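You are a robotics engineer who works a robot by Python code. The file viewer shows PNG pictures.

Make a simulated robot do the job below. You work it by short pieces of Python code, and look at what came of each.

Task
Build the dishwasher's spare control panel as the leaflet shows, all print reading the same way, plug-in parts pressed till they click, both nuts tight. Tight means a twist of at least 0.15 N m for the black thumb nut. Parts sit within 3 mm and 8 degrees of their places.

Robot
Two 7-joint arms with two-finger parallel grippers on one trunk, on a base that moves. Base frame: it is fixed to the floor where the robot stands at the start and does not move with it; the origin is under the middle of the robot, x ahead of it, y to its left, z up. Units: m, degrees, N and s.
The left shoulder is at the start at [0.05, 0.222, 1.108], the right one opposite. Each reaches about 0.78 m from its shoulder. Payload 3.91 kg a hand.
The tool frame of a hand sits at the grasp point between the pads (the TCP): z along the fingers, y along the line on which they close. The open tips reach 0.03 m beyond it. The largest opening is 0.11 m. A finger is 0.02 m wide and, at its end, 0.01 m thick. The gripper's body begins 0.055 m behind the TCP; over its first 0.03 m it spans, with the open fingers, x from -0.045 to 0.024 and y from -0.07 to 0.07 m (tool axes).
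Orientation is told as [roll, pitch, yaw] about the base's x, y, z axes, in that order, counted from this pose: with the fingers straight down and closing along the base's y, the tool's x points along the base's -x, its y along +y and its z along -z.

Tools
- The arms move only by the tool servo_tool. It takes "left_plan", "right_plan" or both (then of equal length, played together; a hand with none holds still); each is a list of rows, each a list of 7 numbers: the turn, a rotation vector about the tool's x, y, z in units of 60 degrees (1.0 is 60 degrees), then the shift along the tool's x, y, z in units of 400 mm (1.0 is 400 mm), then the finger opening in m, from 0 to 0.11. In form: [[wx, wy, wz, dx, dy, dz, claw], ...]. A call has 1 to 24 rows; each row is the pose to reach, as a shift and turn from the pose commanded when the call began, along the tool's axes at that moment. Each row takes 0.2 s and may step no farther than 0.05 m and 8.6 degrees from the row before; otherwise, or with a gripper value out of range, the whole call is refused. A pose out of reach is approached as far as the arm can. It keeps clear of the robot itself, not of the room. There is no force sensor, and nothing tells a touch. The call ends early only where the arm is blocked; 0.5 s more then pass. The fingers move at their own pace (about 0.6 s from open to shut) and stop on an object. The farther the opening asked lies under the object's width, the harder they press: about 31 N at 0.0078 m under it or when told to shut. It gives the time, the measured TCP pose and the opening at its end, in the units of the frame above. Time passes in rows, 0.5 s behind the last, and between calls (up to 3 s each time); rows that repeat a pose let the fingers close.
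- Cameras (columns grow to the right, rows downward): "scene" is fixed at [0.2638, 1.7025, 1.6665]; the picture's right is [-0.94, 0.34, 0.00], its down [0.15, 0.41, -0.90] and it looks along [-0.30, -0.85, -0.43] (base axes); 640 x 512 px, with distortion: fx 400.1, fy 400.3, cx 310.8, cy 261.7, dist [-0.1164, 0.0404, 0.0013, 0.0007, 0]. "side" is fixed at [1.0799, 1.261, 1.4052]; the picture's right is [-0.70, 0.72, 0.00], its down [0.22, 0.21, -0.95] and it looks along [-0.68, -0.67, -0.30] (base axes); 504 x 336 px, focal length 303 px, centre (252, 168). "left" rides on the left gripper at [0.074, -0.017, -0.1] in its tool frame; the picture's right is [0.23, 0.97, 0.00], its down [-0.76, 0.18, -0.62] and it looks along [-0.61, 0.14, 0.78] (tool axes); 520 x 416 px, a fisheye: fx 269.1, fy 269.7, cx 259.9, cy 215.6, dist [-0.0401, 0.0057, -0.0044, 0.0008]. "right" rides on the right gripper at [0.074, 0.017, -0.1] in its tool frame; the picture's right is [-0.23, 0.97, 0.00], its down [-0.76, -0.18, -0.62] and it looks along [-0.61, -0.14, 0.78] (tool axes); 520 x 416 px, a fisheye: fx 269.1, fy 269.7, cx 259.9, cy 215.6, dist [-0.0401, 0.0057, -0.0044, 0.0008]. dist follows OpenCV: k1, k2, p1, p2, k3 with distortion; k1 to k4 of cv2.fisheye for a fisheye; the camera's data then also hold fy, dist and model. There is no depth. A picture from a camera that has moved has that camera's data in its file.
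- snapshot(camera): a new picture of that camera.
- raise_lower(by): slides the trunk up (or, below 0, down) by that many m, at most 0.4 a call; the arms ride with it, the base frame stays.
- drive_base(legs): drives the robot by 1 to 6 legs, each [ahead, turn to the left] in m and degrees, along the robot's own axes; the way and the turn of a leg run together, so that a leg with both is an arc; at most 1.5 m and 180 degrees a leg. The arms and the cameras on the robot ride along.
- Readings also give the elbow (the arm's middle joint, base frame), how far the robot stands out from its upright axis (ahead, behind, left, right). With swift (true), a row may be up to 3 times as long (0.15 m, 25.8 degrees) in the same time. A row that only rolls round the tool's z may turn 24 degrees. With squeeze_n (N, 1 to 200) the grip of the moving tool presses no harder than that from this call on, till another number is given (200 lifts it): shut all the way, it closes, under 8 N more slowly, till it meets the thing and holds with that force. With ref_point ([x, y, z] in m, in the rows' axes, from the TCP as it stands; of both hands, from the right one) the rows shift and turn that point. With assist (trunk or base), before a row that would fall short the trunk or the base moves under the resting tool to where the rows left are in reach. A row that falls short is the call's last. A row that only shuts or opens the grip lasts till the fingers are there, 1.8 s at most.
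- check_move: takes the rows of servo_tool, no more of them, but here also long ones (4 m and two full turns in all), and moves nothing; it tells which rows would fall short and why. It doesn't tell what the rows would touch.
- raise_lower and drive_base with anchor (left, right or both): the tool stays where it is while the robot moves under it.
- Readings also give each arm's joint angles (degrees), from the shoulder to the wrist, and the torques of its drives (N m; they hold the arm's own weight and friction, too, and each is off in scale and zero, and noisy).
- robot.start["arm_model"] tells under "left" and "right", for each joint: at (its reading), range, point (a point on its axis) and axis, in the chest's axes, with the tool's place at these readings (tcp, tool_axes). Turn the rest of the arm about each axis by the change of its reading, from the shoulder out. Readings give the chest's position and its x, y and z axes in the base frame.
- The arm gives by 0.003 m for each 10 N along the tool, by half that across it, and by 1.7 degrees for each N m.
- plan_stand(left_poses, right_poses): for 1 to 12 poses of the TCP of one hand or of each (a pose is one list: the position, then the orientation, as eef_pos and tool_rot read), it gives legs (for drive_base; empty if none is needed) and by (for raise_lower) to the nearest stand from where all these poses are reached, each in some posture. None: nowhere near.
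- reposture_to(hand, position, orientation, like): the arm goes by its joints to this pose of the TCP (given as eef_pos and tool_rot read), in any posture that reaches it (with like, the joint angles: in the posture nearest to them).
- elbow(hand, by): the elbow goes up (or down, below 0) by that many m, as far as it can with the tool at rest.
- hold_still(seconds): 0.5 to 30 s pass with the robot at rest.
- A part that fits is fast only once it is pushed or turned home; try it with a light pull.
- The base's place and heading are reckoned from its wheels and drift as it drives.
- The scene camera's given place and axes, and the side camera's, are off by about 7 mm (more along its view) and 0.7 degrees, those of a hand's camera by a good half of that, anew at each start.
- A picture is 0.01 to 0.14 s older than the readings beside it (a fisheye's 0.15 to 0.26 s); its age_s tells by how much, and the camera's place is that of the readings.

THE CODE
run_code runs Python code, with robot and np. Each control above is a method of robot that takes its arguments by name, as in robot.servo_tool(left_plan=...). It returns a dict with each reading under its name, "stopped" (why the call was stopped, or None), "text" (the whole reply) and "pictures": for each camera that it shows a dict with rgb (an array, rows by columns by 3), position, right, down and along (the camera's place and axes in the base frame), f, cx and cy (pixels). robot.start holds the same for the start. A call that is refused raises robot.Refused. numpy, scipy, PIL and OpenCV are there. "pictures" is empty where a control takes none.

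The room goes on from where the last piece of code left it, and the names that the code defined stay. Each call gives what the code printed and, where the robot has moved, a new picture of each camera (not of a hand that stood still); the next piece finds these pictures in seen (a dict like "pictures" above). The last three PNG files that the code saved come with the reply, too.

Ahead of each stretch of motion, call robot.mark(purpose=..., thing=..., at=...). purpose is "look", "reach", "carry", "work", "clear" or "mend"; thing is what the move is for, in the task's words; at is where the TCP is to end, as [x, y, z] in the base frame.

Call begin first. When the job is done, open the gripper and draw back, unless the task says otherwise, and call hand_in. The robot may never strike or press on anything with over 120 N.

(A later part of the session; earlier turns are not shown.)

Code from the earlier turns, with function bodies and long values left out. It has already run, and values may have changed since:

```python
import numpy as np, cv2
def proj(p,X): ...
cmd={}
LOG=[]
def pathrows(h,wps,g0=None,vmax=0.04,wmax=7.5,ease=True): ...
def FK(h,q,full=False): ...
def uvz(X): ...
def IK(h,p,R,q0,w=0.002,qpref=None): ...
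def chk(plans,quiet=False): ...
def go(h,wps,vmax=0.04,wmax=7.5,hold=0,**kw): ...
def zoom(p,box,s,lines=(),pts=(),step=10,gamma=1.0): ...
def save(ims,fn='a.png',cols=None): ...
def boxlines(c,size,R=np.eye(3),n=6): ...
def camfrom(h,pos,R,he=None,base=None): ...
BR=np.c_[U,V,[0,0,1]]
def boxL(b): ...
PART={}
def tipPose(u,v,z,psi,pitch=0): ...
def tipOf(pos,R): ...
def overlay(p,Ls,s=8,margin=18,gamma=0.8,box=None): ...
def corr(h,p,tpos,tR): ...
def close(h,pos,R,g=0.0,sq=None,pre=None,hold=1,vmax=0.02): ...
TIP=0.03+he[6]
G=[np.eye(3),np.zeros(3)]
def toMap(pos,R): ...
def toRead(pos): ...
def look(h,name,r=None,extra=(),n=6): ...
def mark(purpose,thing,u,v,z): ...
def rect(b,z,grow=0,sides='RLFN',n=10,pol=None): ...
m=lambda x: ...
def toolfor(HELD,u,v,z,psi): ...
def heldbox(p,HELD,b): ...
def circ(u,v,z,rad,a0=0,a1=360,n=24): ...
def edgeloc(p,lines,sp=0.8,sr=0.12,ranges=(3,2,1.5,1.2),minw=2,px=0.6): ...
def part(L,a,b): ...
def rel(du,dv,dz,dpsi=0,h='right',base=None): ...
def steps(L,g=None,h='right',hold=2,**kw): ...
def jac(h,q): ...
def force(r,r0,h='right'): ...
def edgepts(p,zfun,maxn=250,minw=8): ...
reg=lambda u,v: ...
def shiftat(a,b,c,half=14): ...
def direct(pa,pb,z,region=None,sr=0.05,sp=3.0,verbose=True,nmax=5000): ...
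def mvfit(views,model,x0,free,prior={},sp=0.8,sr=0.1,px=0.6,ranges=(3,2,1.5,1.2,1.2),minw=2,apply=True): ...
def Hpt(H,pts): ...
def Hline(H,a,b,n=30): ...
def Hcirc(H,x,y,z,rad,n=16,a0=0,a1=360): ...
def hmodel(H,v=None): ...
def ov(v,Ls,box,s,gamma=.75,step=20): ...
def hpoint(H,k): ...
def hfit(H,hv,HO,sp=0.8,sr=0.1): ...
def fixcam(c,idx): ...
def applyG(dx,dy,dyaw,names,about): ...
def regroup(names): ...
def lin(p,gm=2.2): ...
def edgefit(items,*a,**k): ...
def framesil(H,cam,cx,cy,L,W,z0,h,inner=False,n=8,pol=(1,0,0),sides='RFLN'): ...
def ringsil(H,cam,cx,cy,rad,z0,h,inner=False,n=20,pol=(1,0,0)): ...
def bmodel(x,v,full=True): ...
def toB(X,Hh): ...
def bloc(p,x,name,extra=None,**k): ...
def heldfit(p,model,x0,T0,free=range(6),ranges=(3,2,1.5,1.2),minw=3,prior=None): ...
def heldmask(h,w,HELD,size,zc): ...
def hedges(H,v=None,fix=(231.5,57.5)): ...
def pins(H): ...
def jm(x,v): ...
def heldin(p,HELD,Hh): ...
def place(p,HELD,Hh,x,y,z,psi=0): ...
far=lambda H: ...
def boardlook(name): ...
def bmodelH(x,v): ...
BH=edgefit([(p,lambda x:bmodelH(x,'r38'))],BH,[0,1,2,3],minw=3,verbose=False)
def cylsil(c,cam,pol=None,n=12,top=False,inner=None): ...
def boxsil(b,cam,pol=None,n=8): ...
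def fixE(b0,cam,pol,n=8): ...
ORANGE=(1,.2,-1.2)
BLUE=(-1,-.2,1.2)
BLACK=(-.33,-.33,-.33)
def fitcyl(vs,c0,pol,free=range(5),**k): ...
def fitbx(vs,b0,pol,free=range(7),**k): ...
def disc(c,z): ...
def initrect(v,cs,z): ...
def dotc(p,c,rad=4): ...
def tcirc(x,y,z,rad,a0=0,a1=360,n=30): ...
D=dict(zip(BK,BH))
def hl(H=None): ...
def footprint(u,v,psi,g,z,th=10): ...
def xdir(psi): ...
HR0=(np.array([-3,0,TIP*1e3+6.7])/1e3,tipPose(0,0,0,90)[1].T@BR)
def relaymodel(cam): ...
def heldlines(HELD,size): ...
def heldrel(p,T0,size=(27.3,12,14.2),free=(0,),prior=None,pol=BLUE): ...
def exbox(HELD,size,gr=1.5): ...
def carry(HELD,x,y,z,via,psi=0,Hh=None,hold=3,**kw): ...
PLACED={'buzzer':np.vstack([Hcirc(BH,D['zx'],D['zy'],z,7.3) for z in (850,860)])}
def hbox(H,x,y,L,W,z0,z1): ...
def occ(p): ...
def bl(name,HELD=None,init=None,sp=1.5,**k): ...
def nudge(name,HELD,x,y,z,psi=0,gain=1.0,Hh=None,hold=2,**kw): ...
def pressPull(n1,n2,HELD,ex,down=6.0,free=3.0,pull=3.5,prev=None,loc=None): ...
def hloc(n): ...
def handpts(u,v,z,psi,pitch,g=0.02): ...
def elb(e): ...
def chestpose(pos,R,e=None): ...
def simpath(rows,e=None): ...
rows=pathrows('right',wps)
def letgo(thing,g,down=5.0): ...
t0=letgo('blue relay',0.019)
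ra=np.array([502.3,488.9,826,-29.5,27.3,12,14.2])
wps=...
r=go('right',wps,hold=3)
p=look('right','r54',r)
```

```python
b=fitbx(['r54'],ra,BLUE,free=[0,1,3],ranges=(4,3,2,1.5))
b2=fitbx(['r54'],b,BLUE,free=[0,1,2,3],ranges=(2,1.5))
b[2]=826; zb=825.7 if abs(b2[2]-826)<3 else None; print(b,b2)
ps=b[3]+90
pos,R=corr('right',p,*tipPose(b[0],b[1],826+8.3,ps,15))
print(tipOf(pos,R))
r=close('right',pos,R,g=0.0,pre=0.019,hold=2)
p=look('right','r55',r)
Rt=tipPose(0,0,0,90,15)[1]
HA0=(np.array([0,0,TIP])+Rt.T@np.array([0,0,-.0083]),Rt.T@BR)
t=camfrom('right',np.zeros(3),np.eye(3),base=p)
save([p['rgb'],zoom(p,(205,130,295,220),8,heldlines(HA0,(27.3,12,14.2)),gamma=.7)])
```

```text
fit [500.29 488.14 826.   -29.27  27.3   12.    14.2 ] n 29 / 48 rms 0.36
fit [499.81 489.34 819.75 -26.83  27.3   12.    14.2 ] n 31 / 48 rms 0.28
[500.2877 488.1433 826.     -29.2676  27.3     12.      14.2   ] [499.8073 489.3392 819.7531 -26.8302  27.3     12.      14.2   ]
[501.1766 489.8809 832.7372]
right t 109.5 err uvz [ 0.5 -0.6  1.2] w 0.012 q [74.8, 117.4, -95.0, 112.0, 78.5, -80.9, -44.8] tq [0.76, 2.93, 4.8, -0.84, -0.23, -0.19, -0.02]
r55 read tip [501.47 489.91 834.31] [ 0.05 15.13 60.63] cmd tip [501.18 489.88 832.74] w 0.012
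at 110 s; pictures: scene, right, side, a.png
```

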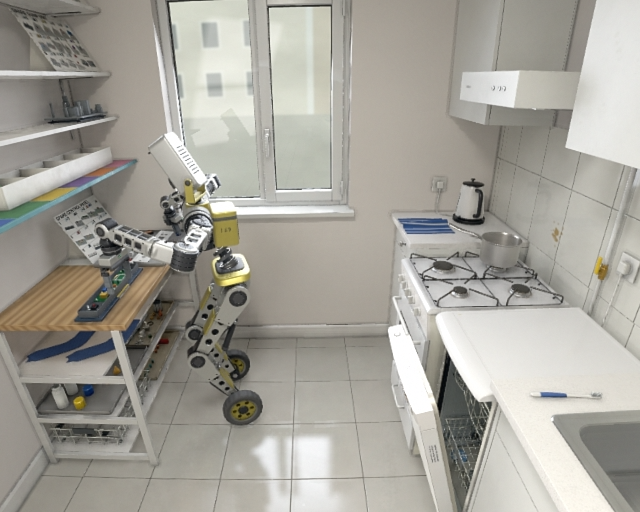

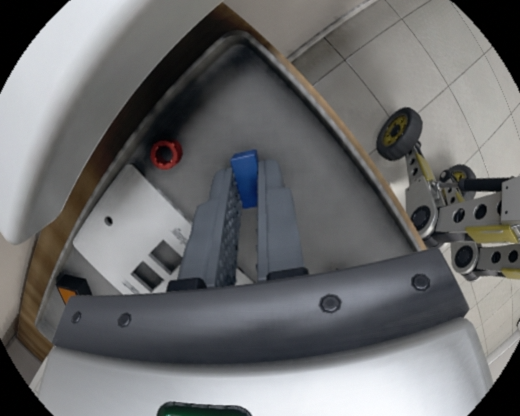

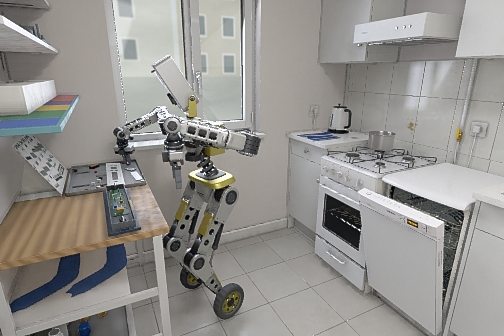

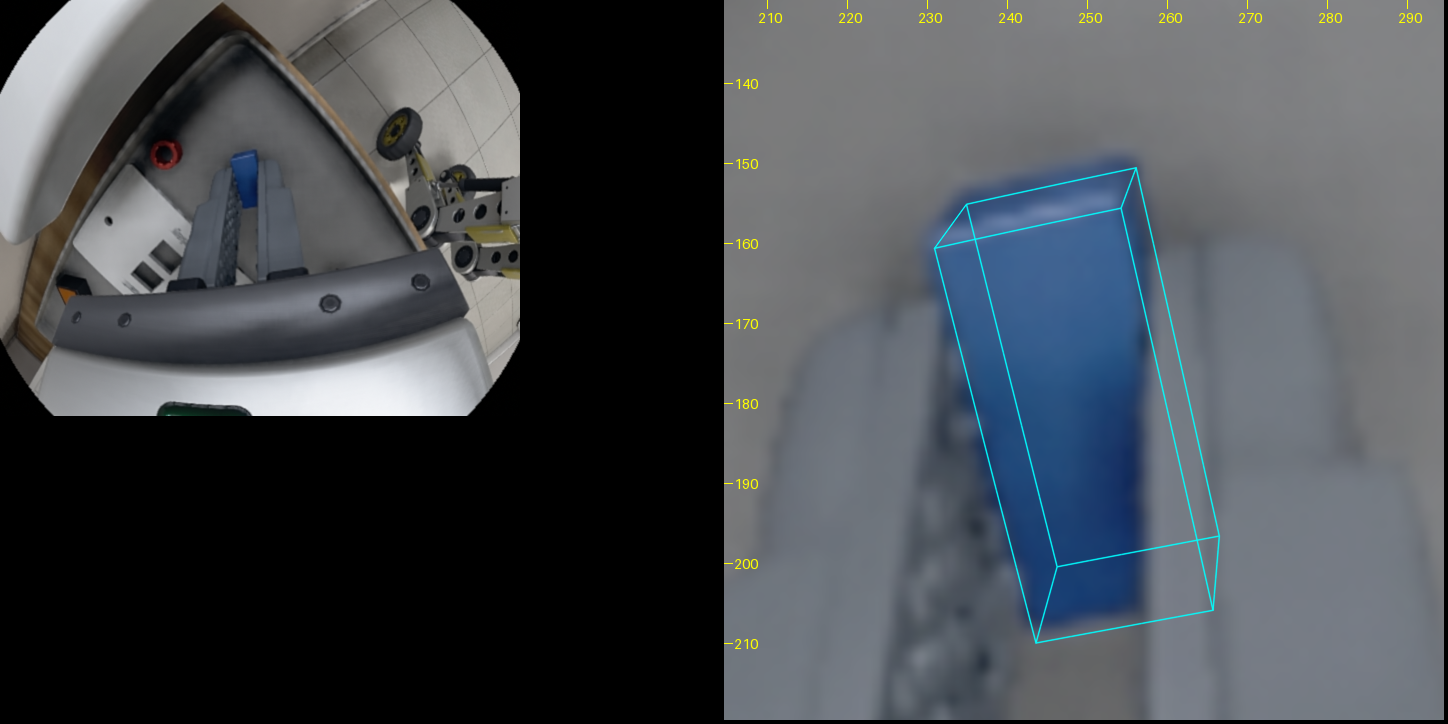

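```python
for fr in ((0,1,2),(0,1)):
    HRA,Ls=heldrel(p,HA0,free=fr); print(fr,(HRA[0]*1e3).round(2))
HRA=(HRA[0]*[1,0.3,1],HRA[1])
c=uvz(Hpt(BH,(D['rx'],-D['ry'],0))[0])*1e3
mark('carry','blue relay',c[0],c[1],855)
r=carry(HRA,D['rx'],-D['ry'],856,[(499,491,875,60.6,15),(450,510,908,62,15),(200,600,915,75,15),(-175,565,908,90,15)])
ex=exbox(HRA,(28,12.8,14.5))
p=look('right','r56',r,extra=ex); rfree=r; bl('r56',HRA)
H_,Ls=heldrel(p,HRA,free=(0,1)); print((H_[0]*1e3).round(2))
save([p['rgb'],ov('r56',bmodel(BH,'r56'),(150,20,380,260),3.5)])
```

```text
fit [-2.35  1.33 -6.9   0.    0.    0.  ] n 29 / 60 rms 0.35
(0, 1, 2) [-6.2  -1.33 42.1 ]
fit [-1.17  0.28  0.    0.    0.    0.  ] n 25 / 60 rms 0.4
(0, 1) [-3.28 -0.28 35.73]
right t 114.4 err uvz [-1.9  2.2  2.3] w 0.012 q [89.6, -18.7, -98.6, 43.7, 93.2, -98.5, -11.3] tq [15.22, 0.44, 3.47, -0.98, -0.07, -0.27, 0.05]
right t 114.7 err uvz [-1.7  2.4  2.5] w 0.012 q [89.6, -18.6, -98.6, 43.7, 93.2, -98.6, -11.3] tq [15.2, 0.29, 3.22, -1.23, -0.09, -0.31, 0.0]
r56 read tip [-222.11  563.01  866.83] [ 0.23 14.96 91.98] cmd tip [-220.27  560.86  864.3 ] w 0.012
fit [-0.39  0.02 -0.2  -0.02  0.01  0.05] n 82 / 372 rms 0.29
  tip [-221.98  562.64  866.63] [ 0.23 14.98 92.03]
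  held [-72.58 -14.07 858.33] [-0.22  0.02 -0.01]
fit [ 2.04 -0.07  0.    0.    0.    0.  ] n 34 / 60 rms 0.26
[-1.31 -0.01 36.26]
at 115 s; pictures: scene, right, side, a.png
```

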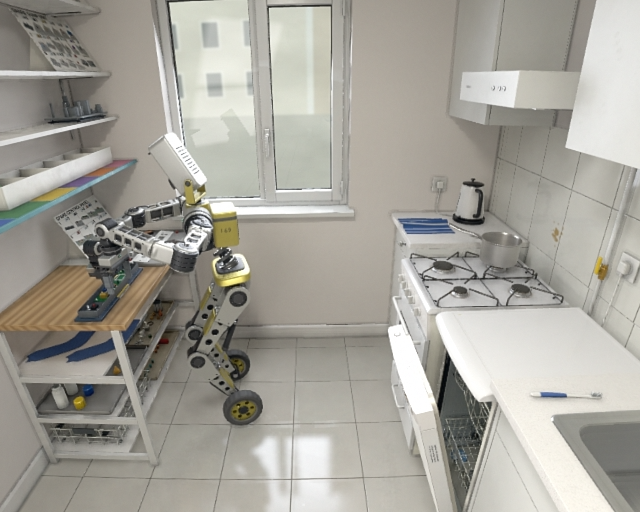

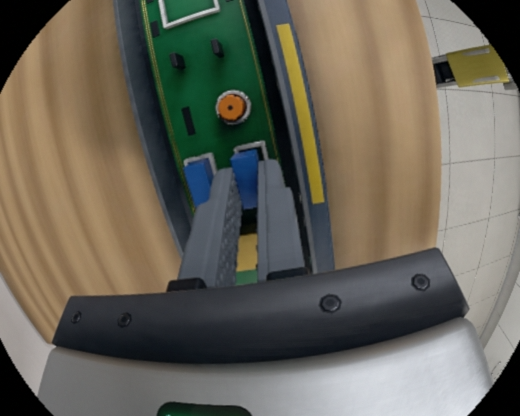

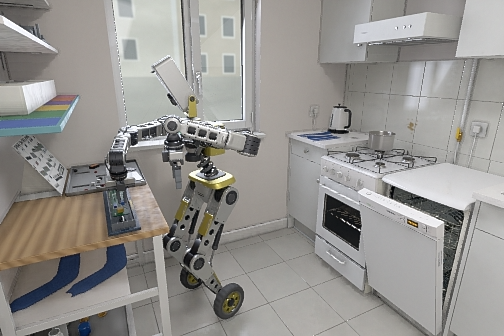

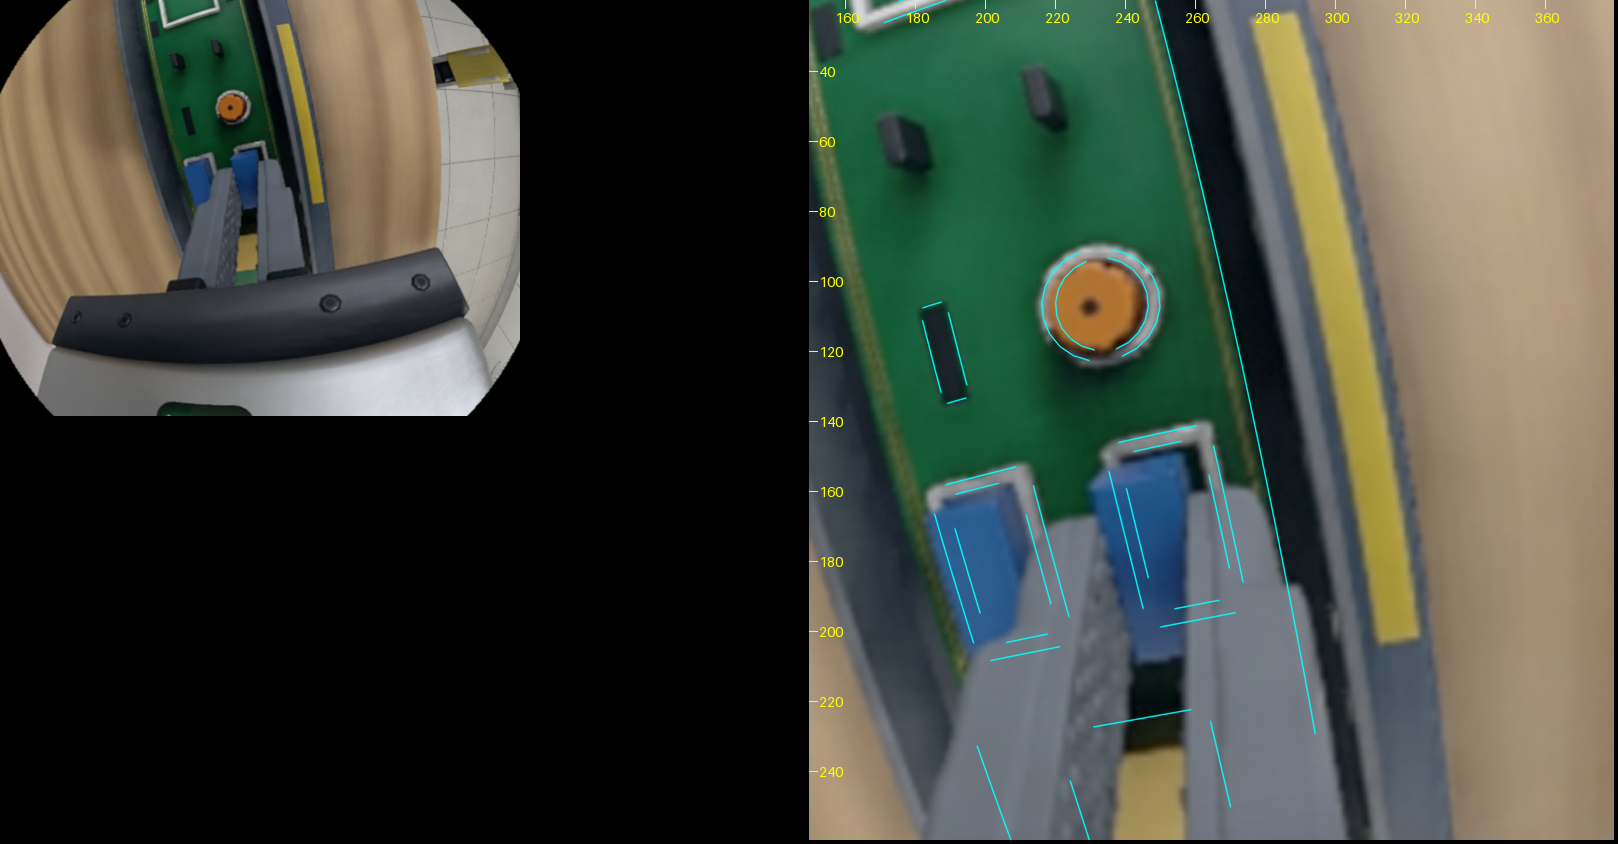

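```python
HRA=H_
print(heldin(p,HRA,BH))
im0=zoom(p,(205,130,295,220),7,heldlines(HRA,(27.3,12,14.2)),gamma=.7)
r=nudge('r56',HRA,D['rx'],-D['ry'],851.5,gain=0.65); rfree=r
ex=exbox(HRA,(28,12.8,14.5))
p=look('right','r57',r,extra=ex); bl('r57',HRA)
save([im0,ov('r57',bmodel(BH,'r57'),(180,120,310,220),7)])
```

```text
(array([-70.5352, -14.1344, 858.3344]), array([-0.2179,  0.0208, -0.013 ]))
right t 115.6 err uvz [-0.6  1.8  1.6] w 0.012 q [88.8, -18.3, -99.0, 45.0, 92.4, -97.8, -10.2] tq [13.48, -0.41, 2.87, -1.19, 0.04, -0.22, -0.05]
r57 read tip [-220.85  561.34  859.02] [-0.33 15.01 91.83] cmd tip [-220.49  559.69  857.47] w 0.012
fit [-0.48  0.55  0.15 -0.02  0.01  0.02] n 68 / 372 rms 0.28
  tip [-221.19  560.7   859.17] [-0.32 15.03 91.85]
  held [-69.8  -16.03 850.87] [ 0.31 -0.03 -0.05]
at 116 s; pictures: scene, right, side, a.png
```

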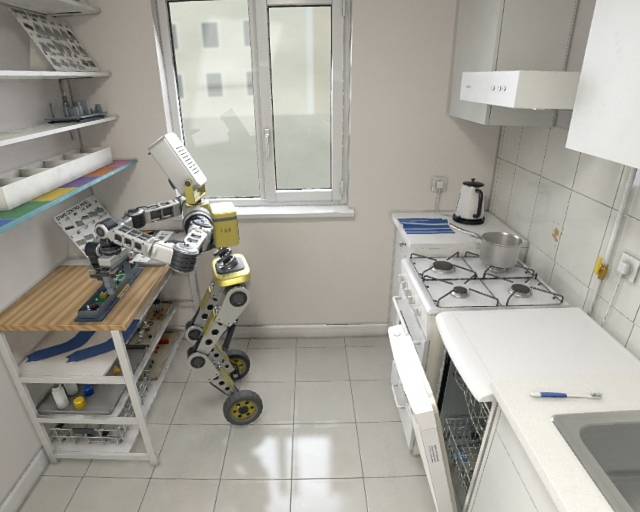

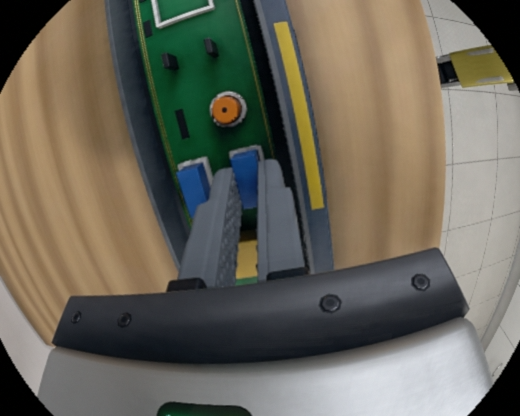

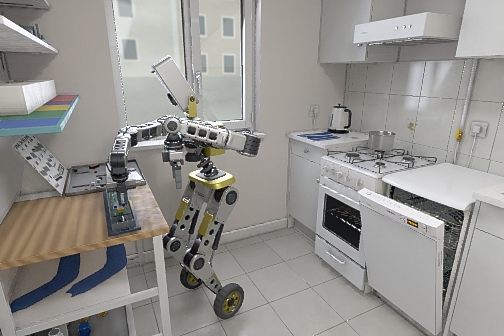

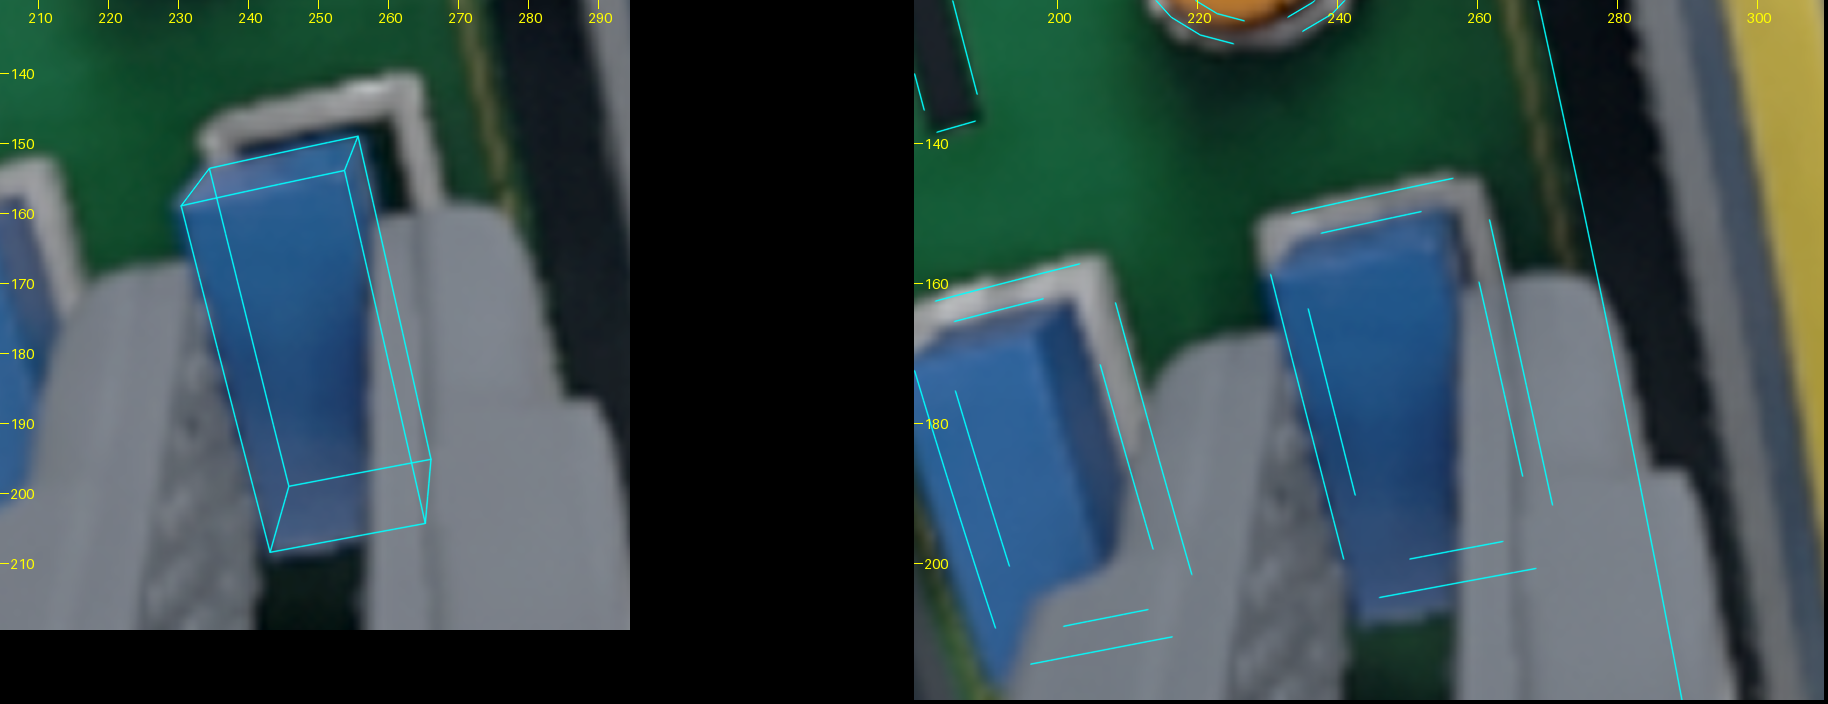

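```python
mark('work','blue relay',c[0],c[1],855)
r=steps([(-.8,0,0),(-.9,0,-0.5),(-.9,0,-1.8),(-.9,0,-3.5),(-.9,0,-5.5),(-.9,0,-7.5)],hold=2)
p=look('right','r58',r,extra=ex); bl('r58',HRA); print(force(r,rfree))
save([ov('r58',bmodel(BH,'r58'),(180,120,310,220),7)])
```

```text
right t 117.3 err uvz [-2.   0.6  5. ] w 0.012 q [88.2, -19.1, -99.1, 43.6, 92.0, -97.8, -10.8] tq [11.18, -0.88, 2.13, -0.71, -0.03, 0.75, 0.08]
r58 read tip [-223.23  560.26  855.62] [-0.23 15.12 91.84] cmd tip [-221.39  559.69  849.97] w 0.012
fit [-0.01 -1.08 -0.31 -0.03  0.01  0.04] n 63 / 372 rms 0.3
  tip [-222.2   560.62  855.32] [-0.23 15.15 91.88]
  held [-70.8  -16.08 847.02] [ 0.23 -0.15 -0.04]
[-3.3  1.  -6.8]
at 117 s; pictures: scene, right, side, a.png
```

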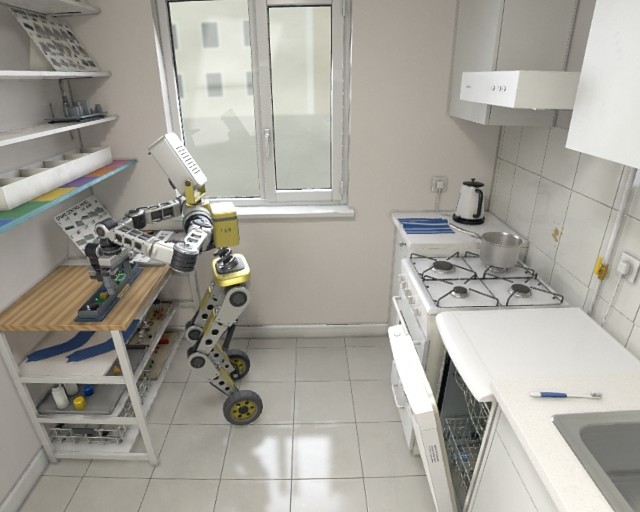

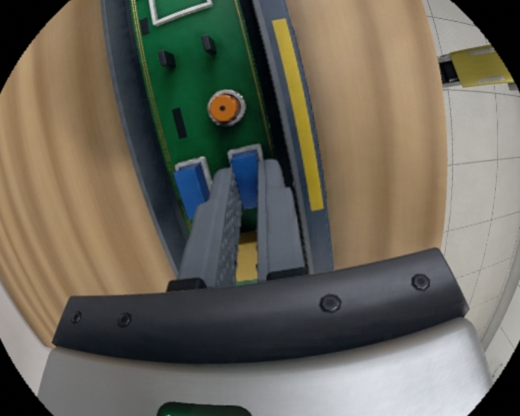

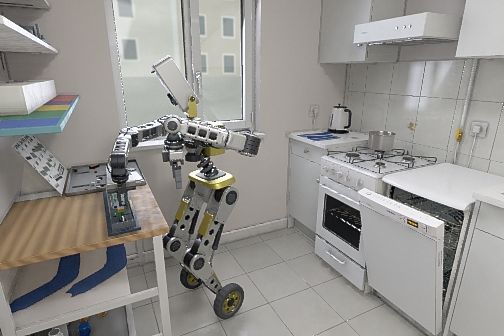

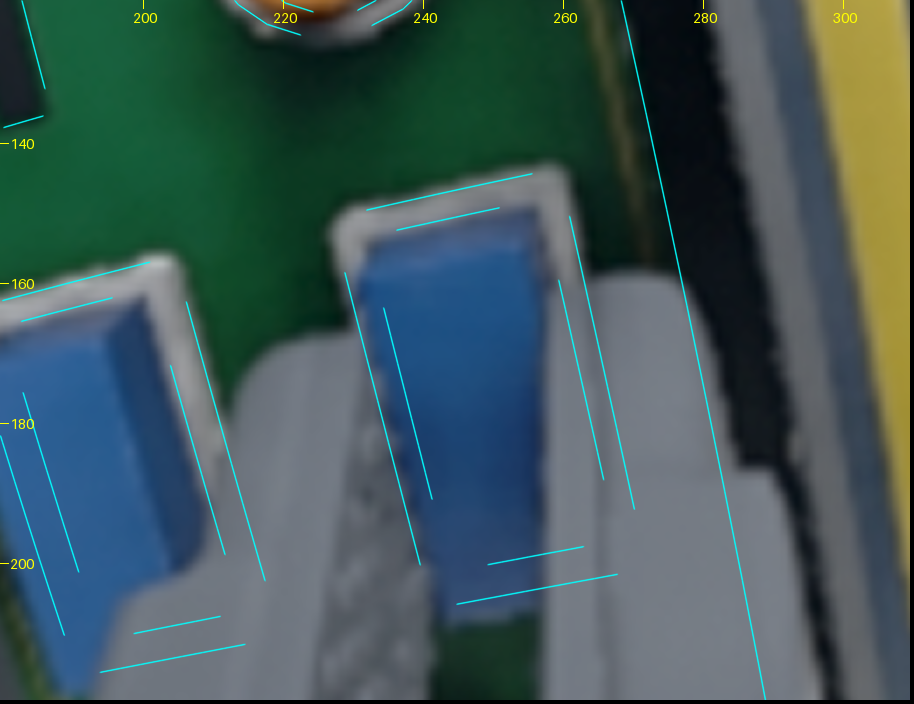

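```python
r=pressPull('r59','r60',HRA,ex,prev='r58',free=3.6)
hloc('r59');hloc('r60')
save([zoom('r59',(150,90,360,230),4),zoom('r60',(150,90,360,230),4)])
```

```text
right t 118.2 err uvz [-1.9  0.6 11. ] w 0.012 q [88.1, -19.1, -99.1, 43.8, 91.6, -97.7, -10.5] tq [5.35, -1.19, 0.24, -0.09, 0.46, 0.98, 0.09]
r59 read tip [-223.    560.05  854.77] [-0.65 15.15 91.72] cmd tip [-221.39  559.69  843.97] w 0.012
fit [ 0.38 -0.99  0.31 -0.03  0.01  0.03] n 64 / 372 rms 0.26
  tip [-222.18  560.75  855.09] [-0.65 15.18 91.74]
  held [-70.77 -15.9  846.79] [ 0.63 -0.19 -0.07]
[ -1.6  -1.1 -19.4]
right t 118.8 err uvz [-1.9  0.6  1.4] w 0.012 q [88.2, -18.7, -98.8, 44.5, 91.7, -97.8, -10.2] tq [13.94, -0.78, 3.63, -0.47, 0.27, -0.23, 0.05]
right t 120.2 err uvz [-0.2  1.4 -0.9] w 0.0128 q [88.4, -18.2, -98.5, 45.2, 91.8, -97.8, -10.0] tq [14.71, -0.58, 3.74, -0.48, 0.42, -1.06, 0.02]
r60 read tip [-222.13  560.98  855.75] [-0.27 14.87 91.91] cmd tip [-221.39  559.69  857.07] w 0.0128
fit [-0.15 -0.11 -0.09 -0.03  0.01  0.06] n 63 / 372 rms 0.29
  tip [-221.96  560.88  855.67] [-0.27 14.9  91.97]
  held [-70.59 -15.83 847.37] [0.26 0.1  0.06]
[ 2.9 -2.7  5.1]
fit [-0.08 -1.4   0.34 -0.   -0.    0.1 ] n 72 / 136 rms 0.11
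  tip [-221.66  560.47  855.11] [-0.65 15.16 91.82]
fit [-0.77 -0.47  0.41 -0.01 -0.03  0.02] n 72 / 136 rms 0.12
  tip [-221.42  560.43  856.17] [-0.3  14.87 91.92]
at 120 s; pictures: scene, side, a.png
```

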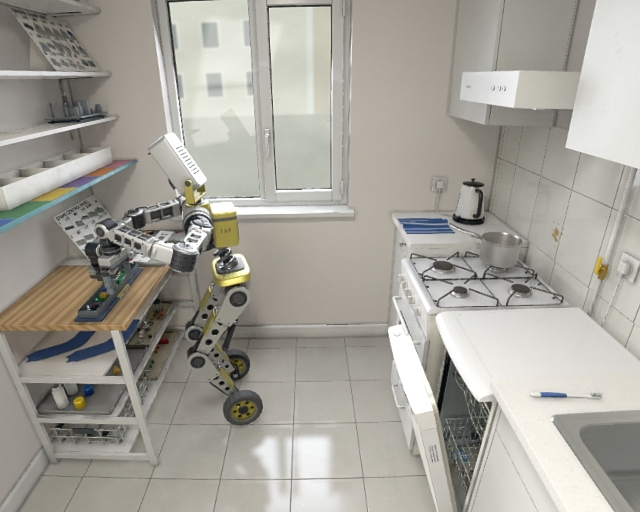

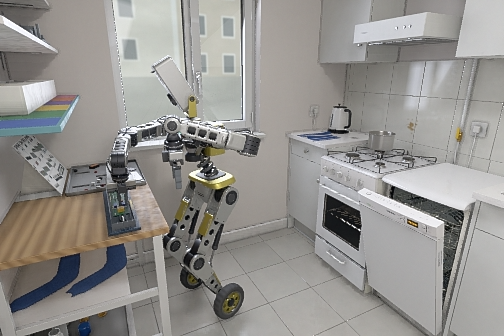

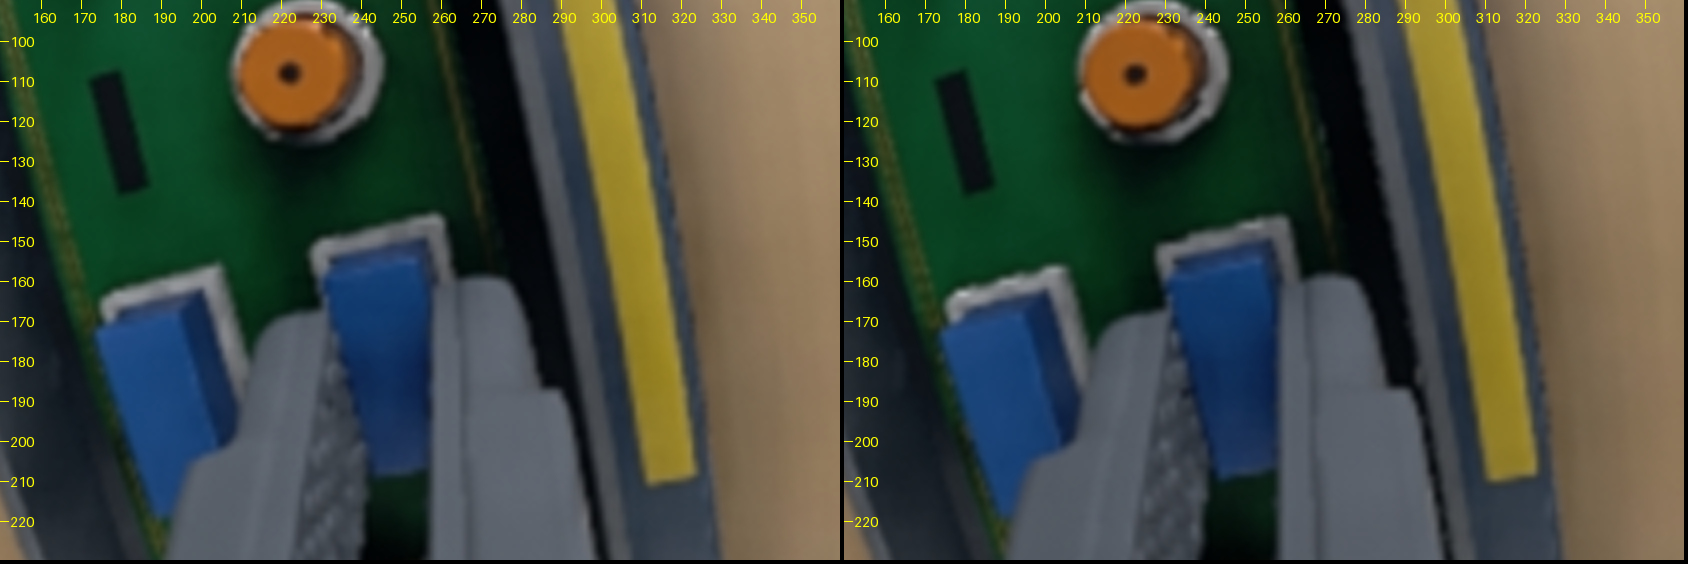

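```python
db=PART['display']; print(db)
b_,c_=handpts(db[0],db[1],833,48,0); print('body',b_[b_[:,0].argsort()[-2:]].round(0),'cam',c_[c_[:,0].argsort()[-2:]].round(0))
t0=tipOf(*cmd['right'])
wps=[(*tipPose(t0[0]-4,t0[1],885,92,15),.019),(*tipPose(-180,570,910,90,14),.025),(*tipPose(200,650,915,68,6),.038),(*tipPose(490,685,905,50,0),.038),(*tipPose(db[0],db[1],880,48),.038),(*tipPose(db[0],db[1],860,48),.038)]
rows=pathrows('right',wps); ok=chk({'right':rows}); sim=simpath(rows); print(ok,sim[-1][0].round(0),sim[-1][2].round(0),max(s[2][0] for s in sim))
if ok and max(s[2][0] for s in sim)<545:
    t0=letgo('blue relay',0.018,down=4.5)
    PLACED['relayN']=hbox(BH,D['rx'],-D['ry'],28.5,13.3,850,861.5)
    mark('reach','display',db[0],db[1],833)
    r=go('right',wps,hold=3)
    p=look('right','r61',r); print(elb(r))
    save([p['rgb'],overlay('r61',boxL(db),s=6,margin=25)])
```

```text
[525.0128 688.9354 825.1895 -42.0465  54.989   29.011   17.6759]
body [[590. 725. 946.]
 [590. 725. 916.]] cam [[597. 628. 946.]
 [597. 628. 981.]]
True [ 91.  85. -98.  58.  94. -84. -57.] [ 462.  409. 1109.] 469.5254200290426
right t 120.9 err uvz [-0.5  1.4  2.5] w 0.0128 q [88.1, -18.7, -98.7, 44.5, 91.5, -97.8, -10.2] tq [11.45, -1.83, 3.0, -0.56, 0.44, -0.12, -0.05]
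right t 121.7 err uvz [-0.8  0.1  0.3] w 0.0178 q [88.0, -18.7, -98.7, 44.6, 91.5, -97.9, -10.1] tq [14.63, -0.01, 3.37, -1.44, -0.07, -0.23, -0.04]
right t 126.6 err uvz [-0.2  2.2  1.4] w 0.0383 q [84.2, 84.6, -90.0, 57.6, 92.5, -84.9, -56.6] tq [7.59, 1.65, 4.44, -0.59, -0.15, 0.07, 0.04]
right t 126.9 err uvz [-0.3  2.3  1.6] w 0.0383 q [84.2, 84.6, -90.0, 57.7, 92.5, -84.9, -56.5] tq [7.43, 1.89, 4.59, -0.72, -0.09, 0.02, 0.04]
r61 read tip [524.02 690.79 862.28] [-0.11  0.27 48.03] cmd tip [525.01 688.94 860.  ] w 0.0383
[ 459.  412. 1106.]
at 127 s; pictures: scene, right, side, a.png
```

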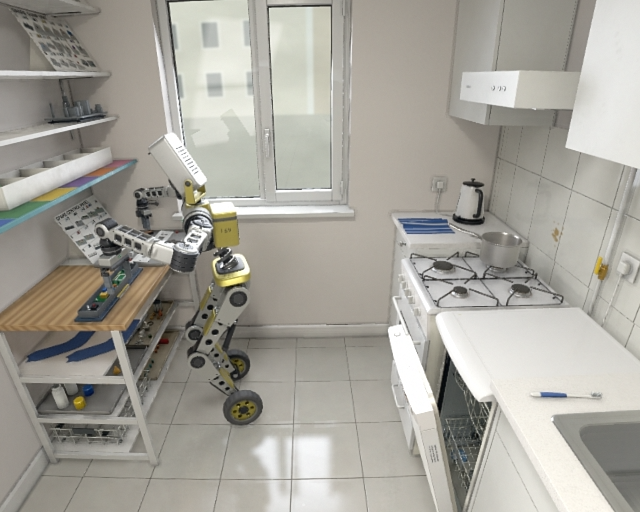

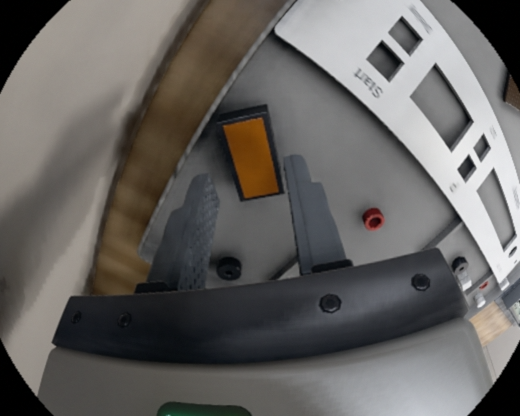

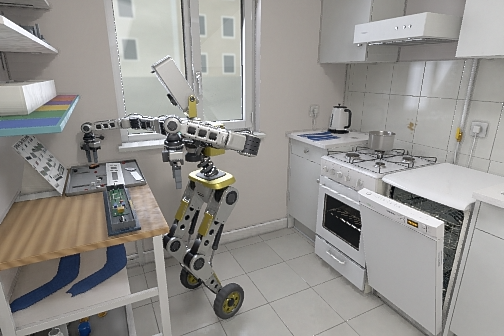

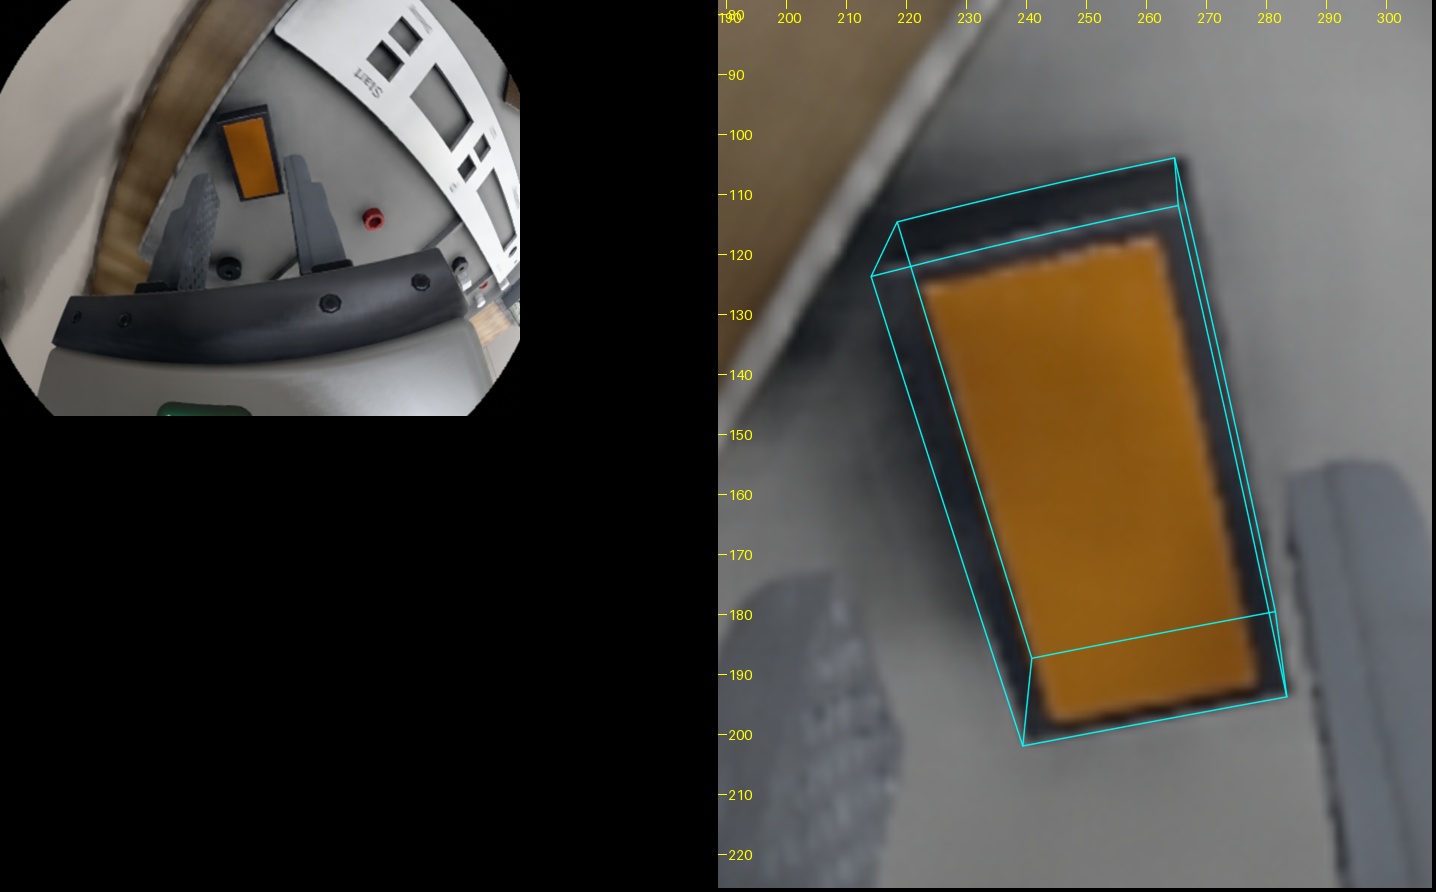

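```python
b=fitbx(['r61'],db,BLACK,free=[0,1,3],ranges=(3,2,1.5))
def dmodel(x,cam,b0):
    bb=np.array(x[:7]); o=bb.copy(); o[4],o[5]=x[7],x[8]
    return fixE(b0,cam,BLACK)(bb)+rect(o,bb[2]+bb[6],pol=-np.array(ORANGE))
x0=np.r_[b,50,23.5]
xd=edgefit([(p,lambda x:dmodel(x,p['position'],b))],x0,[0,1,3,4,5,6,7,8],ranges=(3,2,1.5,1.2),minw=2)
save([overlay('r61',dmodel(xd,p['position'],b),s=7,margin=12)])
```

```text
fit [524.61 688.2  825.19 -43.12  54.99  29.01  17.68] n 25 / 48 rms 0.23
fit [524.84 687.77 825.19 -42.47  54.35  29.18  19.18  49.3   21.57] n 65 / 88 rms 0.13
at 127 s; pictures: a.png
```

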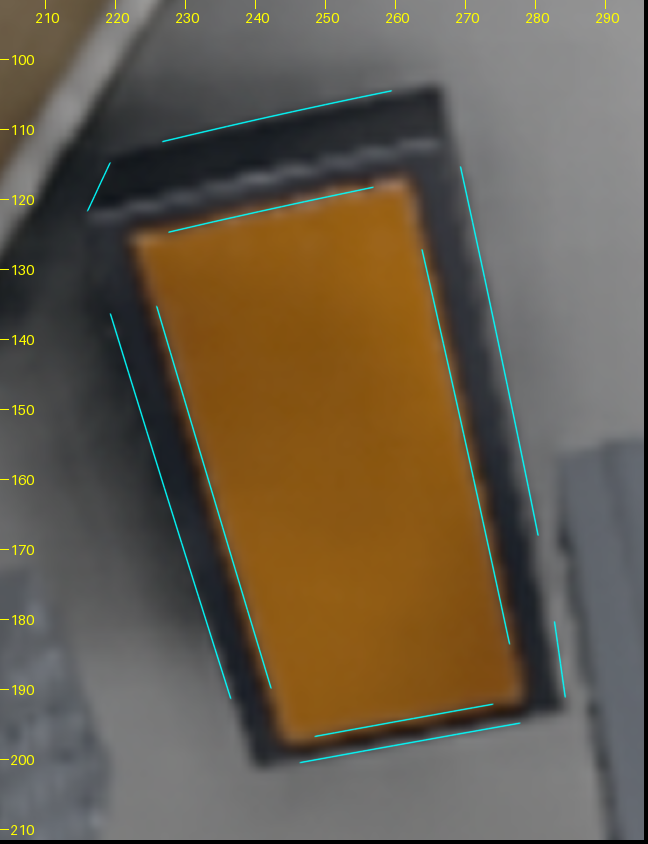

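```python
ps=-42.5+90
pos,R=corr('right',p,*tipPose(524.7,688.0,834.3,ps))
r=close('right',pos,R,g=0.0,pre=0.037,hold=2)
p=look('right','r62',r)
HD0=(np.array([0,0,TIP+.0078]),HR0[1])
t=camfrom('right',np.zeros(3),np.eye(3),base=p)
save([p['rgb'],zoom(p,(190,110,320,250),6,heldlines(HD0,(55.5,29.5,17.5)),gamma=.6)])
```

```text
right t 128.6 err uvz [-2.2  2.3  3.8] w 0.0289 q [80.1, 84.2, -91.5, 56.9, 95.7, -80.1, -56.9] tq [7.28, 2.78, 4.32, -1.23, -0.06, -0.01, -0.02]
r62 read tip [524.25 688.08 835.95] [ 0.24 -0.09 47.67] cmd tip [525.69 686.15 832.02] w 0.0289
at 129 s; pictures: scene, right, side, a.png
```

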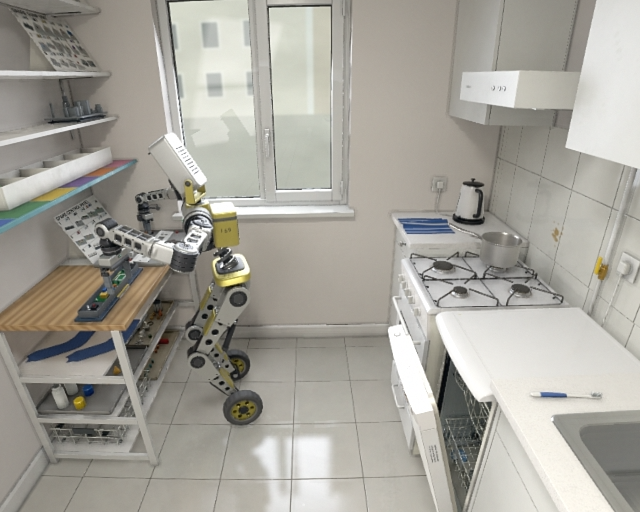

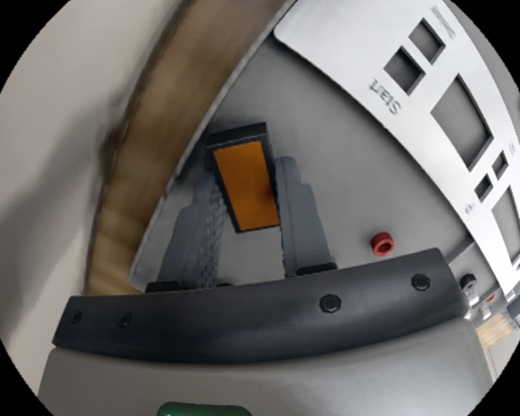

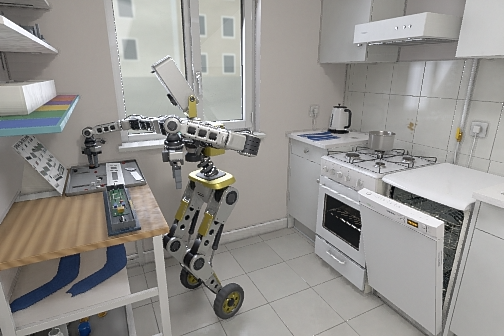

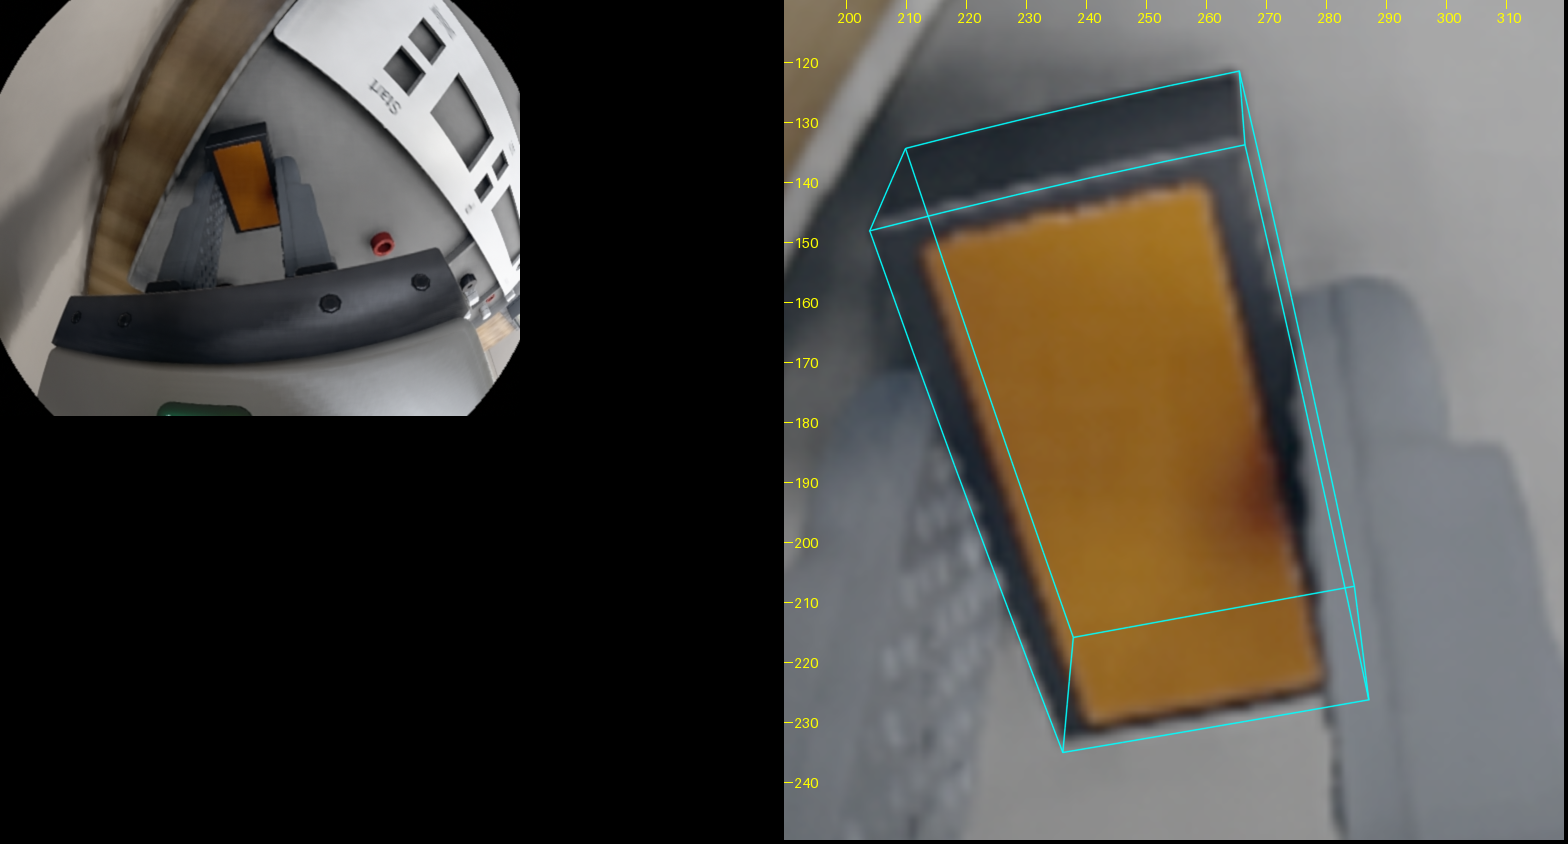

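```python
def fingermask(p):
    q=dict(p); q['mask']=m=np.full((416,520),255,np.uint8); t=camfrom('right',np.zeros(3),np.eye(3),base=p); w=p['w']
    for c_,s_ in (((0,w/2+.005,TIP-.03),(.022,.012,.062)),((0,w/2+.008,TIP-.055),(.022,.018,.072))):
        cv2.fillConvexPoly(m,cv2.convexHull(proj(t,np.vstack(boxlines(c_,s_))).astype(np.int32)),0)
    return q
xm=xd.copy(); xm[:4]=0
for fr in ((0,1,2),(0,1,2,5),(0,1,2,3,4,5)):
    HD,Ls=heldfit(fingermask(p),lambda cam:dmodel(xm,cam,xm[:7]),None,HD0,free=fr,ranges=(4,3,2,1.5),minw=2); print((HD[0]*1e3).round(2))
HD,Ls=heldfit(fingermask(p),lambda cam:dmodel(xm,cam,xm[:7]),None,HD0,free=(0,1,2,5),ranges=(4,3,2,1.5),minw=2)
save([zoom(p,(190,110,320,250),6,Ls,gamma=.6)])
```

```text
fit [ 0.78 -0.01 -1.13  0.    0.    0.  ] n 61 / 88 rms 0.15
[ 0.78  0.01 36.95]
fit [ 0.75  0.01 -1.17  0.    0.   -0.23] n 61 / 88 rms 0.15
[ 0.75 -0.01 36.99]
fit [ 0.65  0.04 -1.29  0.03  0.19 -0.21] n 61 / 88 rms 0.14
[ 0.65 -0.04 37.11]
fit [ 0.75  0.01 -1.17  0.    0.   -0.23] n 61 / 88 rms 0.15
at 129 s; pictures: a.png
```

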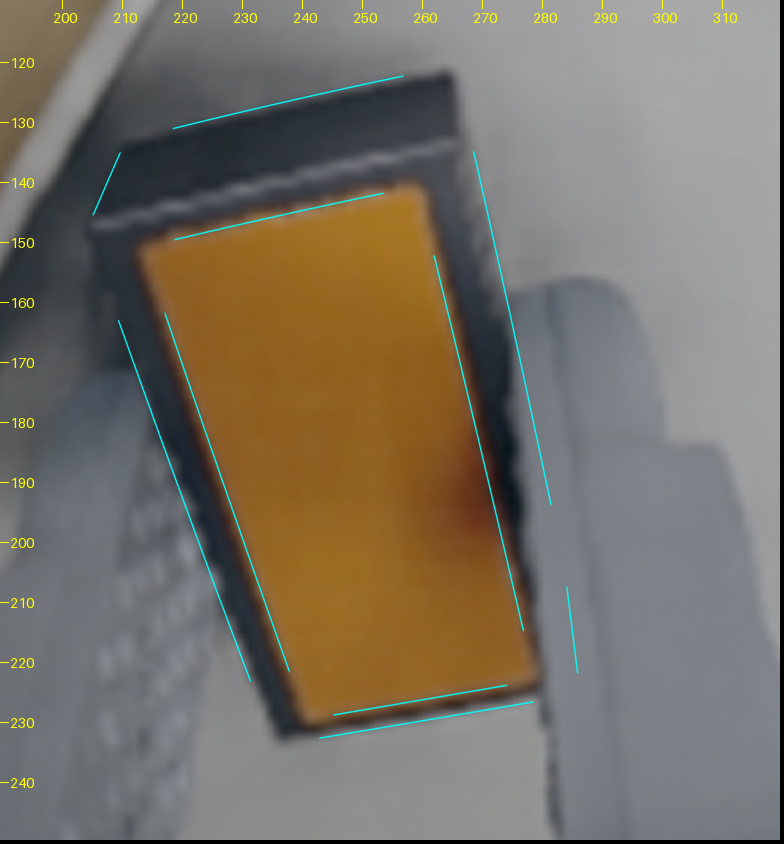

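```python
HD=(np.array([.00015,0,.037]),HD[1])
c=uvz(Hpt(BH,(D['dx'],D['dy'],0))[0])*1e3
mark('carry','display',c[0],c[1],856)
r=carry(HD,D['dx'],D['dy'],856,[(524,686,875,47.6),(480,680,910,52),(200,630,915,72),(-50,586,912,90)])
ex=exbox(HD,(56,30,18.5))
p=look('right','r63',r,extra=ex); rfree=r; bl('r63',HD); print(D['dx'],D['dy'])
save([p['rgb'],ov('r63',bmodel(BH,'r63'),(150,20,380,260),3.5)])
```

```text
right t 133.1 err uvz [1.6 1.1 0.4] w 0.0289 q [85.5, 22.9, -89.3, 95.5, 86.0, -89.2, -1.0] tq [14.67, 0.44, 5.63, 0.0, 0.02, -0.04, -0.03]
r63 read tip [-87.51 582.3  866.05] [ 0.08 -0.09 92.19] cmd tip [-89.39 581.8  864.98] w 0.0289
fit [ 1.02  1.2   0.45  0.01 -0.01  0.06] n 40 / 372 rms 0.34
  tip [-88.99 582.85 866.5 ] [ 0.07 -0.1  92.25]
  held [ 62.35   1.47 857.52] [-0.08  0.1   0.04]
61.922682305003164 0.4415518439942355
at 133 s; pictures: scene, right, side, a.png
```

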